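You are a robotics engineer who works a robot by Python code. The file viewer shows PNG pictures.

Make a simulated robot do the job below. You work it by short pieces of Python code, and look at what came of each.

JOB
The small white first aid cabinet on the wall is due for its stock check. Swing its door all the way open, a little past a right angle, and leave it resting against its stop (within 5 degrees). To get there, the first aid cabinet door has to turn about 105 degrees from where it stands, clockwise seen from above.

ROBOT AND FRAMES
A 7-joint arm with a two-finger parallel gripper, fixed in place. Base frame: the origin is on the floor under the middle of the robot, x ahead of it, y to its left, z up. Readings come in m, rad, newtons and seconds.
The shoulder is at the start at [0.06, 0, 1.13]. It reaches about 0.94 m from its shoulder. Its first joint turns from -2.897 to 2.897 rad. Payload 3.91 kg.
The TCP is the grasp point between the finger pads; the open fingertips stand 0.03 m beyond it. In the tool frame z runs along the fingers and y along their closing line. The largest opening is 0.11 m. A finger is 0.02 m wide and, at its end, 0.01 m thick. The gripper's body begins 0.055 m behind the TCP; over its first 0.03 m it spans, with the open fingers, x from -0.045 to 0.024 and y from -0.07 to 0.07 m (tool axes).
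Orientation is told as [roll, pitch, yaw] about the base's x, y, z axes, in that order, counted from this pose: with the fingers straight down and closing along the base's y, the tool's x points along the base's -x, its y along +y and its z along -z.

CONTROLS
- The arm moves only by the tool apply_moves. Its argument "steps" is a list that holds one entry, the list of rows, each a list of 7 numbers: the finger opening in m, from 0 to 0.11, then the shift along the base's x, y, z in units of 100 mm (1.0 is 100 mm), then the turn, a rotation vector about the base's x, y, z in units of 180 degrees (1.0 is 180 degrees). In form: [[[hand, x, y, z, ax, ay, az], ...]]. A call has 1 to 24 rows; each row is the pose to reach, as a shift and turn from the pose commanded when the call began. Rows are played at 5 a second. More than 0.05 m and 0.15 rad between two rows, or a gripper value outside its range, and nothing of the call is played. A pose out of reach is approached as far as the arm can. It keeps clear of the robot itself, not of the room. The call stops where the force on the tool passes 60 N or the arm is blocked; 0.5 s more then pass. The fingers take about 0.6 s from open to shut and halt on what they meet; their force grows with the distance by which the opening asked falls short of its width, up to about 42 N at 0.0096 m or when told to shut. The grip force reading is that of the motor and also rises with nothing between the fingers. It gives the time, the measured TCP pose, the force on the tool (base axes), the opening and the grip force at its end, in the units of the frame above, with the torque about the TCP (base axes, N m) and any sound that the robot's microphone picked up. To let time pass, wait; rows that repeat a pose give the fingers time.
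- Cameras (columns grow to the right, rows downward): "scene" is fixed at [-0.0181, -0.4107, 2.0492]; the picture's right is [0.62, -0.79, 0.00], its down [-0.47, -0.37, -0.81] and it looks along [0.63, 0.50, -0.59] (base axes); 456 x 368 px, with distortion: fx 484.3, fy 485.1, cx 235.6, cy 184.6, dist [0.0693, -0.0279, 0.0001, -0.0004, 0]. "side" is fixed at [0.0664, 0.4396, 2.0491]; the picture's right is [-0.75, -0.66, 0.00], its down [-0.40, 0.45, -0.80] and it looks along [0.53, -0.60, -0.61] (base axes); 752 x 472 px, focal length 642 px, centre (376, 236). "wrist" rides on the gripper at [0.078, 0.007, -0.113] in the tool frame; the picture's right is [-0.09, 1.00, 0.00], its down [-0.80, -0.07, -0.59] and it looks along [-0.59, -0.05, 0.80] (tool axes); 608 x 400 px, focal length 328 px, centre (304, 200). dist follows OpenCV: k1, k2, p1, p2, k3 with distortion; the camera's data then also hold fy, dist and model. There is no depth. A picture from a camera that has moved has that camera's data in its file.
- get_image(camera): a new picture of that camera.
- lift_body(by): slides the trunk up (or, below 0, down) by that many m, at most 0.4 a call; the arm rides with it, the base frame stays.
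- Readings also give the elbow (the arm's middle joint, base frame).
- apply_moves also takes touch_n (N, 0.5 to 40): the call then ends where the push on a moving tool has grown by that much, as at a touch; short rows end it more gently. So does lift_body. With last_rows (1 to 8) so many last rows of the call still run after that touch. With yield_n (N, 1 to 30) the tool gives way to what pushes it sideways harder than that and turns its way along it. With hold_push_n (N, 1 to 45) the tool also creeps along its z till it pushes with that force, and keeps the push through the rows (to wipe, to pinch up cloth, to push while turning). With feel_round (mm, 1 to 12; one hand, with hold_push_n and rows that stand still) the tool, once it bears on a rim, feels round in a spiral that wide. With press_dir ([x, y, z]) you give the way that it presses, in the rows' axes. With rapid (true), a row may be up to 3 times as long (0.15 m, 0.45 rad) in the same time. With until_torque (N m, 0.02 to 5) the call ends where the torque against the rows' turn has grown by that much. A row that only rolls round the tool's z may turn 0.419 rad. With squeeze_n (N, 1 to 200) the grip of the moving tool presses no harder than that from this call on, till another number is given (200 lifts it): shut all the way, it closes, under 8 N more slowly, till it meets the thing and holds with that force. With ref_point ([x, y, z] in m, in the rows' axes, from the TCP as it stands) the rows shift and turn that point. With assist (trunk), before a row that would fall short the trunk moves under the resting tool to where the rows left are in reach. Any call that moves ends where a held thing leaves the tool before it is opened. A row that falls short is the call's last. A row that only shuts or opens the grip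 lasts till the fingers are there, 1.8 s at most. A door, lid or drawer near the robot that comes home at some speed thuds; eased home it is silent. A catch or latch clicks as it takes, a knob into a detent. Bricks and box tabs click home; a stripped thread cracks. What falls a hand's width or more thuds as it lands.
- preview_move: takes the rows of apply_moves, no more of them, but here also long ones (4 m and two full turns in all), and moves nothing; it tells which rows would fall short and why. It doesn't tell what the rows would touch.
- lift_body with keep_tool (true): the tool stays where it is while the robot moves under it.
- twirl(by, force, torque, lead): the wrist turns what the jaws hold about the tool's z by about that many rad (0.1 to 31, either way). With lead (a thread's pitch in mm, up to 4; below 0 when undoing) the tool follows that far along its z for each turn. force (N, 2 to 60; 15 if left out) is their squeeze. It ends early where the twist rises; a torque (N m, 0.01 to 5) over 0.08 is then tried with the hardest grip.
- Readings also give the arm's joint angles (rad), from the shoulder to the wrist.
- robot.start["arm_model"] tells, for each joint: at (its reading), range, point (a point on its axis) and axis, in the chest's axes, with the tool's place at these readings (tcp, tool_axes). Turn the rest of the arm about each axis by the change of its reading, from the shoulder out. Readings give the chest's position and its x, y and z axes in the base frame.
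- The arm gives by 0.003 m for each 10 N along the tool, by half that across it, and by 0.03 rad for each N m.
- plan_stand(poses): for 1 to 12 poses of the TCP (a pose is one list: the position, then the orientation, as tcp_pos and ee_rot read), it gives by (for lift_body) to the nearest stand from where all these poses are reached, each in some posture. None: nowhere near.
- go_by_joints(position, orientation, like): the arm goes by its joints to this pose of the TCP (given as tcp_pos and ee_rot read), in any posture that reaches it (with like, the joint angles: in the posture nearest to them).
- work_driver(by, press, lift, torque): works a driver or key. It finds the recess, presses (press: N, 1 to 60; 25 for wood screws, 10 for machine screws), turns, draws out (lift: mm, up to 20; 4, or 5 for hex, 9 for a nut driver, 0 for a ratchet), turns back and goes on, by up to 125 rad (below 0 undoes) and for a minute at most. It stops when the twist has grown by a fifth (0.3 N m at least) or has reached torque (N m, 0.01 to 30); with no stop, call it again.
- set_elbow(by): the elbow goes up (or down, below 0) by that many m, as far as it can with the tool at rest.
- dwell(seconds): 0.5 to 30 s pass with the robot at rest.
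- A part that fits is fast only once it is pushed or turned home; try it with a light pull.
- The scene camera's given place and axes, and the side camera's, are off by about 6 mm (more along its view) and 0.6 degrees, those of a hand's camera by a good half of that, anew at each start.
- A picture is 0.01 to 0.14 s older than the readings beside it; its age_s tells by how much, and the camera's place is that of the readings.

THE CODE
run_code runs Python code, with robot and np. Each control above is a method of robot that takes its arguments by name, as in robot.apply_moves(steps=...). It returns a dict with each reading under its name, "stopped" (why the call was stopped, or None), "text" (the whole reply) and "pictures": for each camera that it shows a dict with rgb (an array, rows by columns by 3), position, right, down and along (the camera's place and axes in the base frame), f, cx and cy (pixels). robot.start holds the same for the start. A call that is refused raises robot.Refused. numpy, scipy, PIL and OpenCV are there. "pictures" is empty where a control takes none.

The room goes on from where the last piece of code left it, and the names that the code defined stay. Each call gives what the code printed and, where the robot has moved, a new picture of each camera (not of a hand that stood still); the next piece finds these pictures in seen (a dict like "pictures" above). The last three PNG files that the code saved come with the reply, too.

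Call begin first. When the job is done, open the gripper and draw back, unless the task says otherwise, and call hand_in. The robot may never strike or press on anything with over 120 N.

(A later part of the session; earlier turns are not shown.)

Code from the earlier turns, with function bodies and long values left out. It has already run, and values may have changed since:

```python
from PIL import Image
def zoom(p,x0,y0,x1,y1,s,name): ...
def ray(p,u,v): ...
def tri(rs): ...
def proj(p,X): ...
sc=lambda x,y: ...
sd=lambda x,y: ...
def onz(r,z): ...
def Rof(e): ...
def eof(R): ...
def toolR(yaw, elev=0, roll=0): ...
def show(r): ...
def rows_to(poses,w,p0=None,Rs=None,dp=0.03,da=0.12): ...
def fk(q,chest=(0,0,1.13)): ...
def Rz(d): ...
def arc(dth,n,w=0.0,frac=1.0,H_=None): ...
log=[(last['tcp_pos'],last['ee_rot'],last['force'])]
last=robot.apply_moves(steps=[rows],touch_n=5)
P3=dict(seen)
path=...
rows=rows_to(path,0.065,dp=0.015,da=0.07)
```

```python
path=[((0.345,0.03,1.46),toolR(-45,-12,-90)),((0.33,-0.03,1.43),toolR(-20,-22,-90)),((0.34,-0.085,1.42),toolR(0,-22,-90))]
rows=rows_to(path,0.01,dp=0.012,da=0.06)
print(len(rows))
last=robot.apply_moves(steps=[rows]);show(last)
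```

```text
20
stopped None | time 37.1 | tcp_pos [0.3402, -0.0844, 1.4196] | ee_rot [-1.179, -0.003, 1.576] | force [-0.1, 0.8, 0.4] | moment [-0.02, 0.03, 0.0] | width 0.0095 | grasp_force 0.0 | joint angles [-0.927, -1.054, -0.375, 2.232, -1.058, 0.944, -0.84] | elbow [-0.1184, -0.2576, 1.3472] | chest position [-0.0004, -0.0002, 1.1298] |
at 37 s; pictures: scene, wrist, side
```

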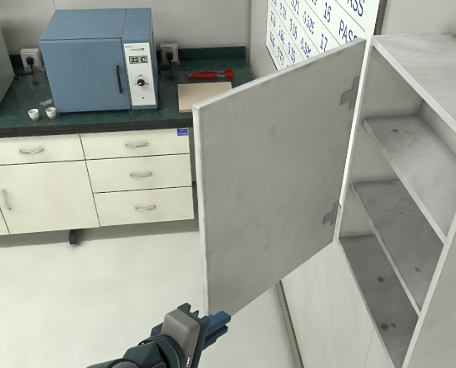

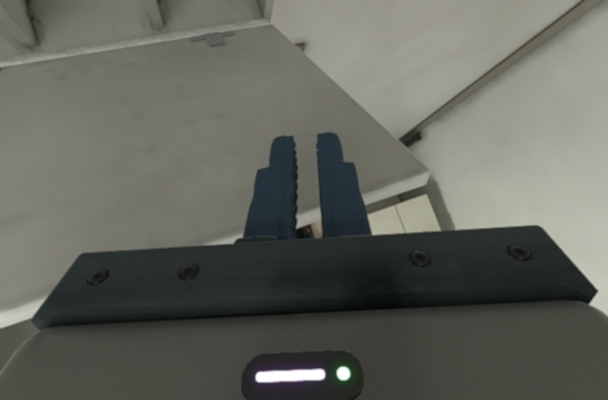

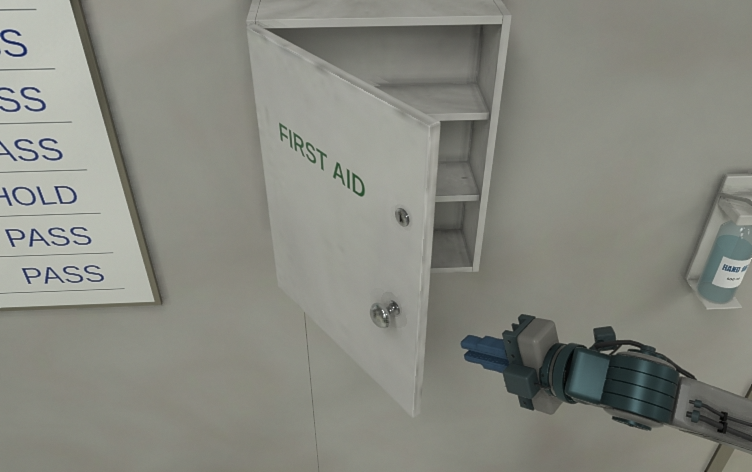

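```python
Rp=toolR(20,-10,-90)
c0=np.array([0.434,-0.034,1.42]);H2=np.array([0.751,-0.075,1.42])
def tcp_at(th,R=Rp):
    c=H2+Rz(-(th-54))@(c0-H2)
    return c-R@np.array([-0.01,0,0.03])
rows=rows_to([((0.385,-0.095,1.423),toolR(12,-15,-90)),(tcp_at(50.5),Rp)],0.01,dp=0.008,da=0.04)
print(len(rows),robot.preview_move(steps=[rows])['text'])
last=robot.apply_moves(steps=[rows],touch_n=5);show(last)
print(robot.preview_move(steps=[rows_to([(tcp_at(t),Rp) for t in range(54,112,3)],0.01)])['text'])
if not last['stopped']:
    last=robot.apply_moves(steps=[rows_to([(tcp_at(t),Rp) for t in np.linspace(51,64,20)],0.01)],touch_n=6);show(last)
```

```text
12 every row is in reach
stopped None | time 40.7 | tcp_pos [0.4065, -0.0729, 1.4267] | ee_rot [-1.396, -0.001, 1.917] | force [0.2, -0.7, 0.7] | moment [0.0, 0.01, 0.02] | width 0.0095 | grasp_force 0.0 | joint angles [-1.215, -1.176, -0.616, 2.217, -1.201, 0.653, -1.019] | elbow [-0.0372, -0.3261, 1.3035] | chest position [-0.0004, -0.0001, 1.1292] | 
every row is in reach
stopped None | time 45.2 | tcp_pos [0.422, 0.0001, 1.4244] | ee_rot [-1.396, -0.001, 1.915] | force [0.0, -0.3, 0.1] | moment [0.05, -0.01, -0.02] | width 0.0095 | grasp_force 0.0 | joint angles [-1.166, -0.96, -0.592, 2.265, -1.332, 0.499, -0.714] | elbow [-0.0362, -0.2805, 1.3721] | chest position [-0.0005, 0.0, 1.1294] |
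at 45 s; pictures: scene, wrist, side
```

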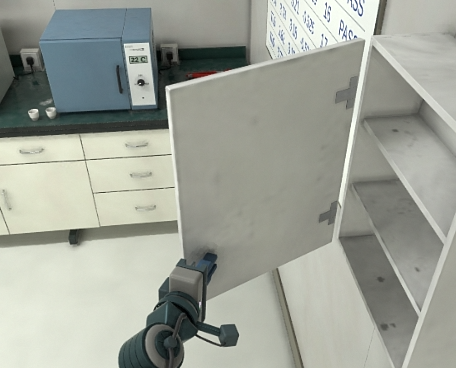

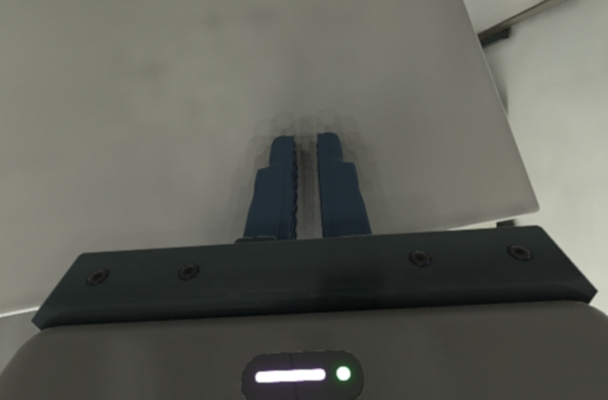

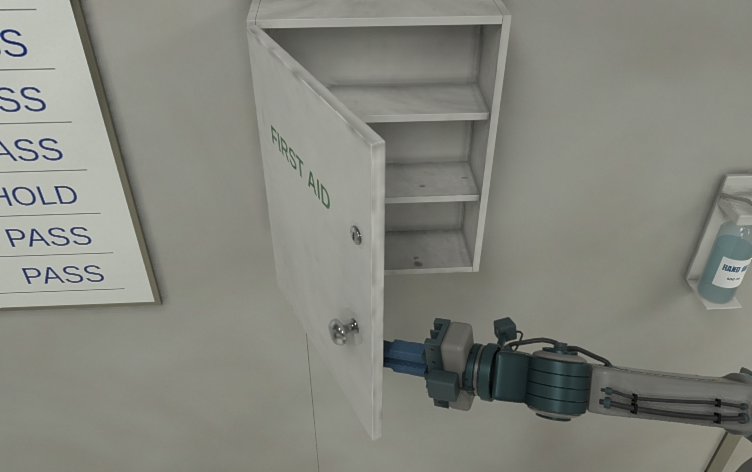

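```python
for a,b in [(64,75),(75,86),(86,97)]:
    last=robot.apply_moves(steps=[rows_to([(tcp_at(t),Rp) for t in np.linspace(a,b,17)[1:]],0.01)],touch_n=5);show(last)
    if last['stopped']: break
```

```text
stopped None | time 48.9 | tcp_pos [0.4456, 0.0585, 1.4268] | ee_rot [-1.398, 0.006, 1.923] | force [-0.3, 0.4, -0.6] | moment [0.0, -0.02, 0.0] | width 0.0095 | grasp_force 0.0 | joint angles [-1.154, -0.766, -0.583, 2.246, -1.497, 0.398, -0.442] | elbow [-0.0166, -0.2276, 1.4254] | chest position [-0.0004, 0.0003, 1.1299] | 
stopped None | time 52.6 | tcp_pos [0.4794, 0.1082, 1.4244] | ee_rot [-1.394, -0.002, 1.914] | force [-0.4, 0.1, -0.5] | moment [-0.01, 0.02, -0.02] | width 0.0095 | grasp_force 0.1 | joint angles [-1.201, -0.585, -0.614, 2.185, -1.696, 0.365, -0.145] | elbow [0.0108, -0.1812, 1.4614] | chest position [-0.0006, 0.0002, 1.1297] | 
stopped None | time 56.3 | tcp_pos [0.5215, 0.1509, 1.4241] | ee_rot [-1.395, -0.005, 1.923] | force [-0.2, 0.6, -0.8] | moment [0.02, -0.01, -0.02] | width 0.0095 | grasp_force 0.1 | joint angles [-1.307, -0.41, -0.733, 2.077, -1.852, 0.312, 0.066] | elbow [0.0517, -0.1293, 1.4908] | chest position [-0.0006, 0.0001, 1.1297] |
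at 56 s; pictures: scene, wrist, side
```

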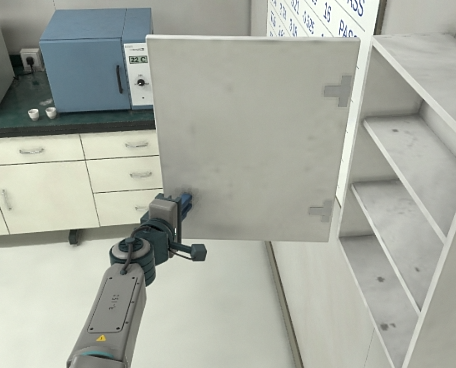

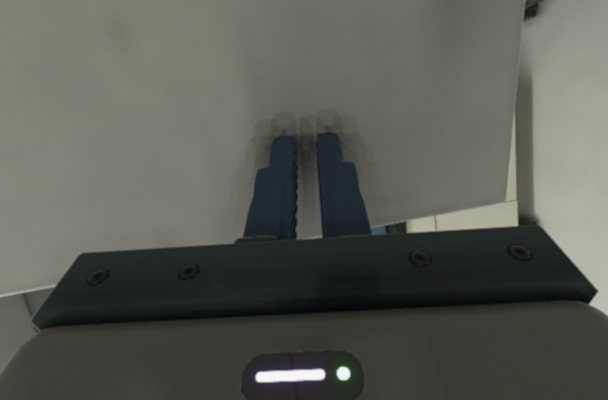

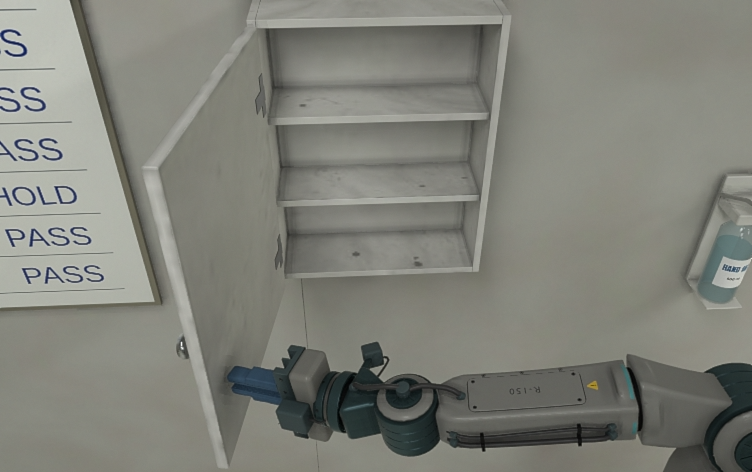

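```python
P4=dict(seen)
X,e=tri([ray(P4['scene'],146.5,36),ray(P4['side'],143,167)]);print(X,e)
def ang(X):
    a0=np.degrees(np.arctan2(-0.3171+0.076,0.495-0.7512))%360
    return a0-np.degrees(np.arctan2(X[1]+0.076,X[0]-0.7512))%360
print('angle',ang(X))
for a,b in [(97,103),(103,108)]:
    last=robot.apply_moves(steps=[rows_to([(tcp_at(t),Rp) for t in np.linspace(a,b,25)[1:]],0.01)],touch_n=3);show(last)
    if last['stopped'] or np.linalg.norm(last['force'])>3: break
print(last['text'])
```

```text
[0.53473904 0.21515272 1.75949203] [0.00064566664490054, 0.0006456666449003836]
angle 96.63141004568493
stopped None | time 61.6 | tcp_pos [0.5509, 0.1737, 1.4242] | ee_rot [-1.4, 0.0, 1.921] | force [0.0, 0.1, 0.3] | moment [0.01, -0.01, 0.0] | width 0.0095 | grasp_force 0.3 | joint angles [-1.407, -0.309, -0.855, 2.002, -1.957, 0.276, 0.202] | elbow [0.076, -0.0942, 1.5031] | chest position [-0.0002, 0.0013, 1.1308] | 
stopped stopped in row 4: the force on the tool changed by as much as was asked; the commanded pose now lies on the row's line, as far along as the tool got | time 63.0 | tcp_pos [0.551, 0.1704, 1.4261] | ee_rot [-1.402, 0.002, 1.921] | force [-0.6, -0.9, -0.3] | moment [-0.01, 0.0, 0.04] | width 0.0095 | grasp_force 0.1 | joint angles [-1.401, -0.307, -0.855, 1.998, -1.951, 0.269, 0.195] | elbow [0.076, -0.0942, 1.5031] | chest position [-0.0002, 0.0012, 1.1309] | 
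time: 63.0
tcp_pos: [0.551, 0.1704, 1.4261]
ee_rot: [-1.402, 0.002, 1.921]
force: [-0.6, -0.9, -0.3]
moment: [-0.01, 0.0, 0.04]
width: 0.0095
grasp_force: 0.1
joint angles: [-1.401, -0.307, -0.855, 1.998, -1.951, 0.269, 0.195]
elbow: [0.076, -0.0942, 1.5031]
joints allow a turn about the tool's z of: [3.665, -4.189]
trunk travel left (down, up): [-0.576, 0.034]
chest position: [-0.0002, 0.0012, 1.1309]
chest axes: [[1.0, 0.0, 0.0], [0.0, 1.0, 0.0], [0.0, 0.0, 1.0]]
stopped in row 4: the force on the tool changed by as much as was asked; the commanded pose now lies on the row's line, as far along as the tool got
at 63 s; pictures: scene, wrist, side
```

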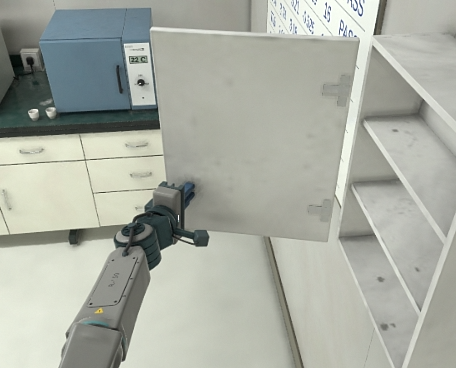

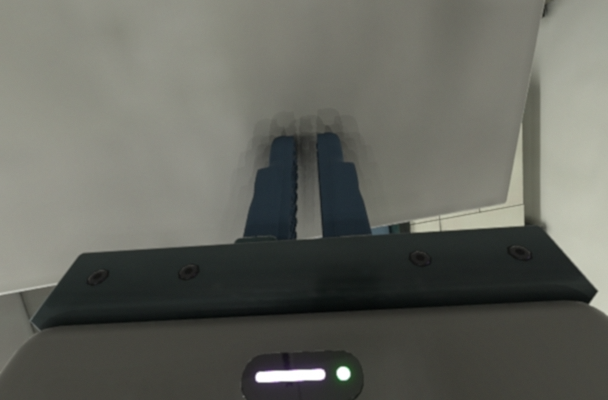

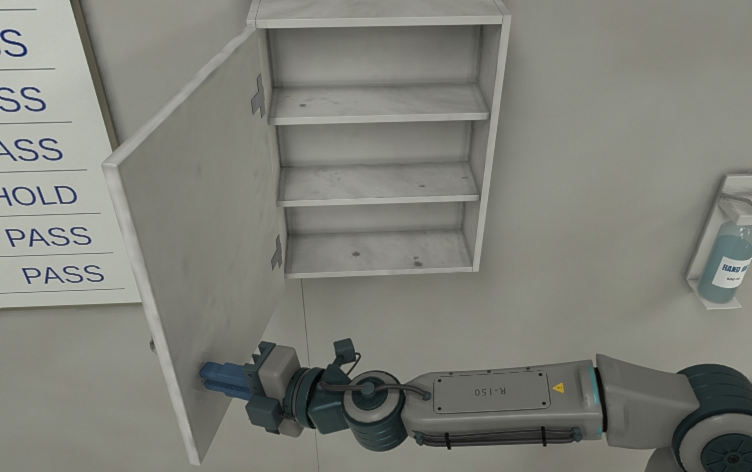

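```python
P5=dict(seen)
X,e=tri([ray(P5['scene'],149.5,28.5),ray(P5['side'],103,164)]);print(X,e,'angle',ang(X))
d=np.array([np.cos(np.radians(31)),np.sin(np.radians(31)),0])
rows=[[0.01]+list(map(float,d*0.001*i*10))+[0,0,0] for i in range(1,21)]
last=robot.apply_moves(steps=[rows],touch_n=5);show(last)
last=robot.dwell(seconds=1);print(last['text'])
```

```text
[0.56265216 0.23651403 1.76064884] [0.0009511096566515186, 0.0009511096566513072] angle 102.15713469503442
stopped stopped in row 5: the force on the tool changed by as much as was asked; the commanded pose now lies on the row's line, as far along as the tool got | time 64.4 | tcp_pos [0.5511, 0.1705, 1.4262] | ee_rot [-1.402, 0.0, 1.921] | force [-2.7, -1.6, -1.2] | moment [0.02, 0.01, 0.02] | width 0.0093 | grasp_force 0.1 | joint angles [-1.403, -0.305, -0.857, 1.997, -1.953, 0.269, 0.199] | elbow [0.074, -0.0937, 1.5011] | chest position [-0.0005, 0.0009, 1.1308] | 
time: 65.4
tcp_pos: [0.551, 0.1705, 1.4262]
ee_rot: [-1.402, 0.0, 1.92]
force: [-0.9, -2.6, -0.2]
mean force: [-1.52, -2.21, -0.53]
moment: [0.01, -0.05, -0.04]
width: 0.0094
grasp_force: 0.0
joint angles: [-1.401, -0.305, -0.853, 1.997, -1.951, 0.272, 0.199]
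elbow: [0.074, -0.0941, 1.5019]
trunk travel left (down, up): [-0.576, 0.034]
chest position: [-0.0003, 0.0009, 1.1308]
chest axes: [[1.0, -0.0002, 0.0001], [0.0002, 1.0, 0.0003], [-0.0001, -0.0003, 1.0]]
at 65 s; pictures: scene, wrist, side
```

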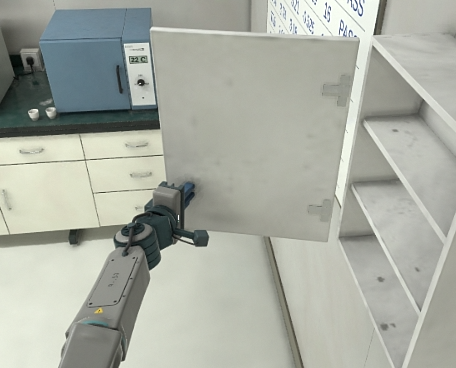

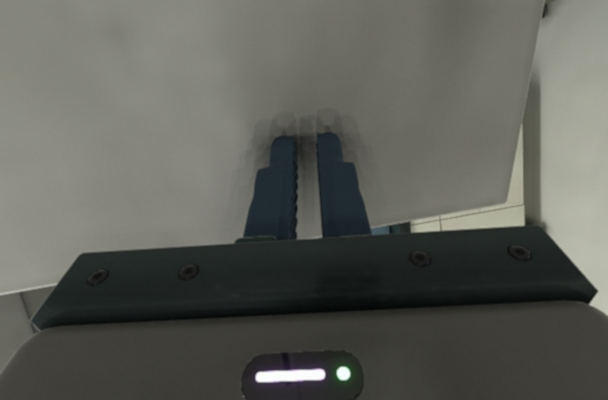

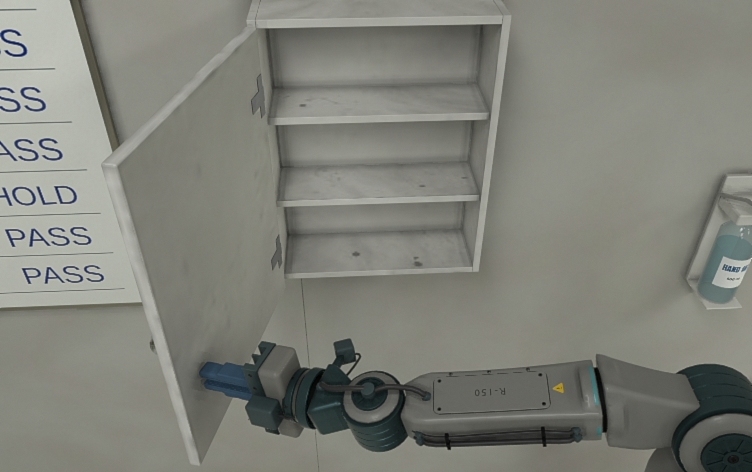

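```python
P6=dict(seen)
rows=[[0.01]+list(map(float,-d*0.0007*i*10))+[0,0,0] for i in range(1,13)]
last=robot.apply_moves(steps=[rows]);show(last)
T=np.array(last['tcp_pos'])
last=robot.apply_moves(steps=[rows_to([(T-d*0.06,Rp)],0.01,dp=0.01)]);show(last)
last=robot.apply_moves(steps=[rows_to([(T-d*0.13,toolR(15,-20,-90))],0.11,dp=0.01)]);show(last)
last=robot.dwell(seconds=5);show(last)
p=robot.get_image(camera='side')['pictures']['side']
a=np.array(Image.fromarray(P6['side']['rgb']).crop((80,130,160,210)).resize((480,480),Image.BICUBIC))
b=np.array(Image.fromarray(p['rgb']).crop((80,130,160,210)).resize((480,480),Image.BICUBIC))
Image.fromarray(np.hstack([a,b])).save('a.png')
```

```text
stopped None | time 67.8 | tcp_pos [0.5452, 0.1695, 1.4273] | ee_rot [-1.402, 0.0, 1.921] | force [-0.7, 0.1, 0.0] | moment [0.03, 0.03, 0.0] | width 0.0095 | grasp_force 0.1 | joint angles [-1.379, -0.328, -0.822, 2.014, -1.93, 0.281, 0.169] | elbow [0.0679, -0.1023, 1.5014] | chest position [-0.0002, 0.0012, 1.1308] | 
stopped None | time 69.7 | tcp_pos [0.4929, 0.1369, 1.4257] | ee_rot [-1.394, 0.003, 1.922] | force [-0.6, 0.0, -0.7] | moment [-0.04, 0.01, -0.02] | width 0.0095 | grasp_force 0.1 | joint angles [-1.23, -0.496, -0.627, 2.143, -1.761, 0.354, -0.04] | elbow [0.0324, -0.1506, 1.4778] | chest position [-0.0001, 0.0013, 1.1308] | 
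stopped None | time 71.5 | tcp_pos [0.434, 0.1039, 1.4281] | ee_rot [-1.223, 0.0, 1.826] | force [0.4, 0.2, 0.9] | moment [0.01, -0.01, -0.03] | width 0.1098 | grasp_force 0.1 | joint angles [-1.211, -0.649, -0.461, 2.145, -1.225, 0.672, -0.522] | elbow [0.0023, -0.1952, 1.4525] | chest position [-0.0003, 0.0013, 1.1308] | 
stopped None | time 76.5 | tcp_pos [0.4343, 0.104, 1.4282] | ee_rot [-1.223, 0.0, 1.828] | force [-0.5, 0.0, -0.2] | moment [-0.02, 0.0, -0.01] | width 0.1098 | grasp_force 0.1 | joint angles [-1.211, -0.649, -0.463, 2.145, -1.225, 0.67, -0.522] | elbow [0.0023, -0.1952, 1.4525] | chest position [-0.0002, 0.0012, 1.1308] |
at 76 s; pictures: scene, wrist, side, a.png
```

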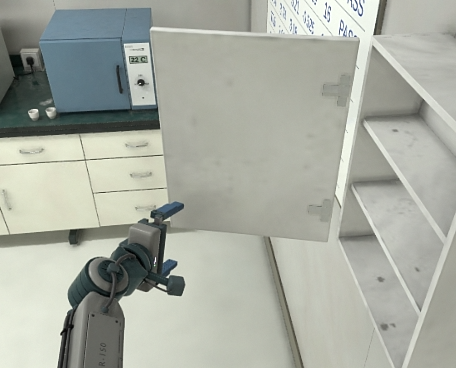

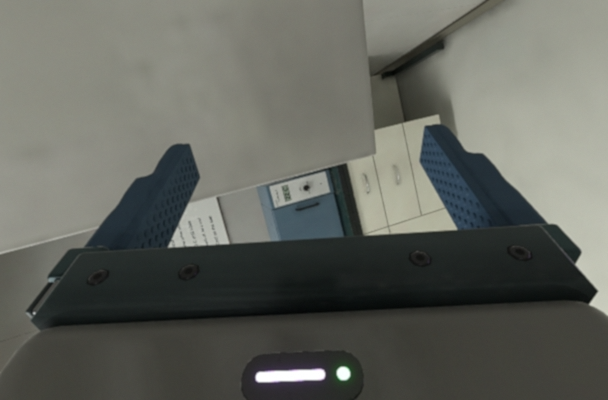

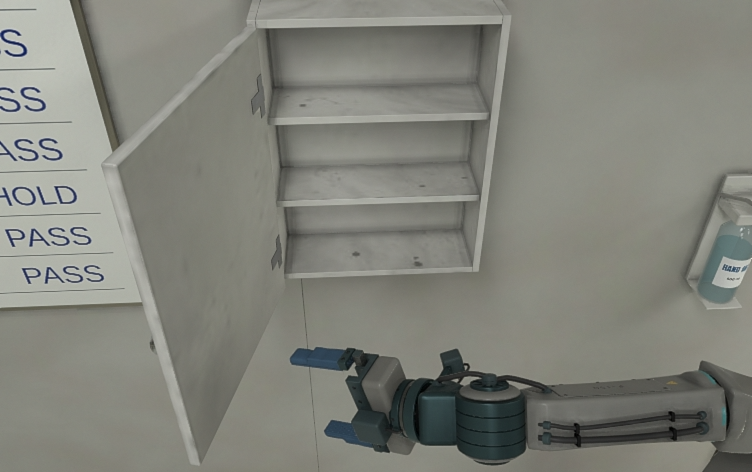

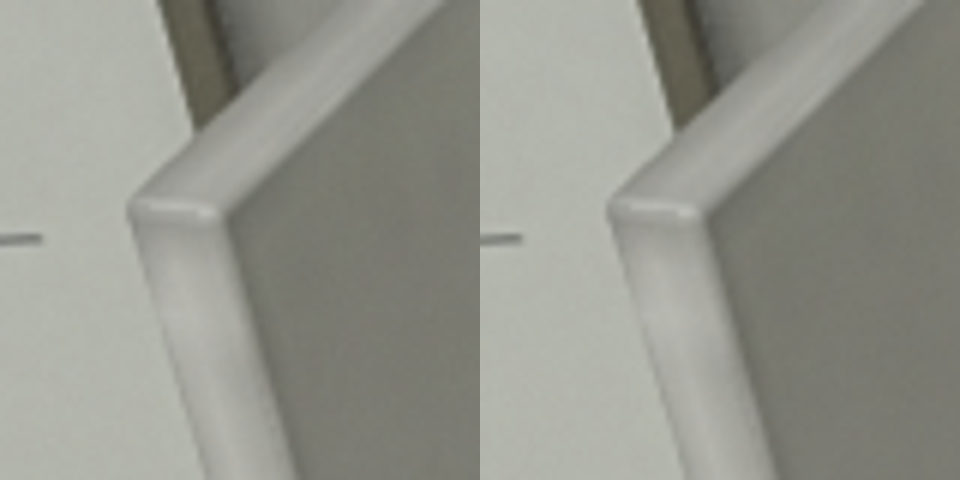

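Request:
hand_in()

```text
Handed in.
```

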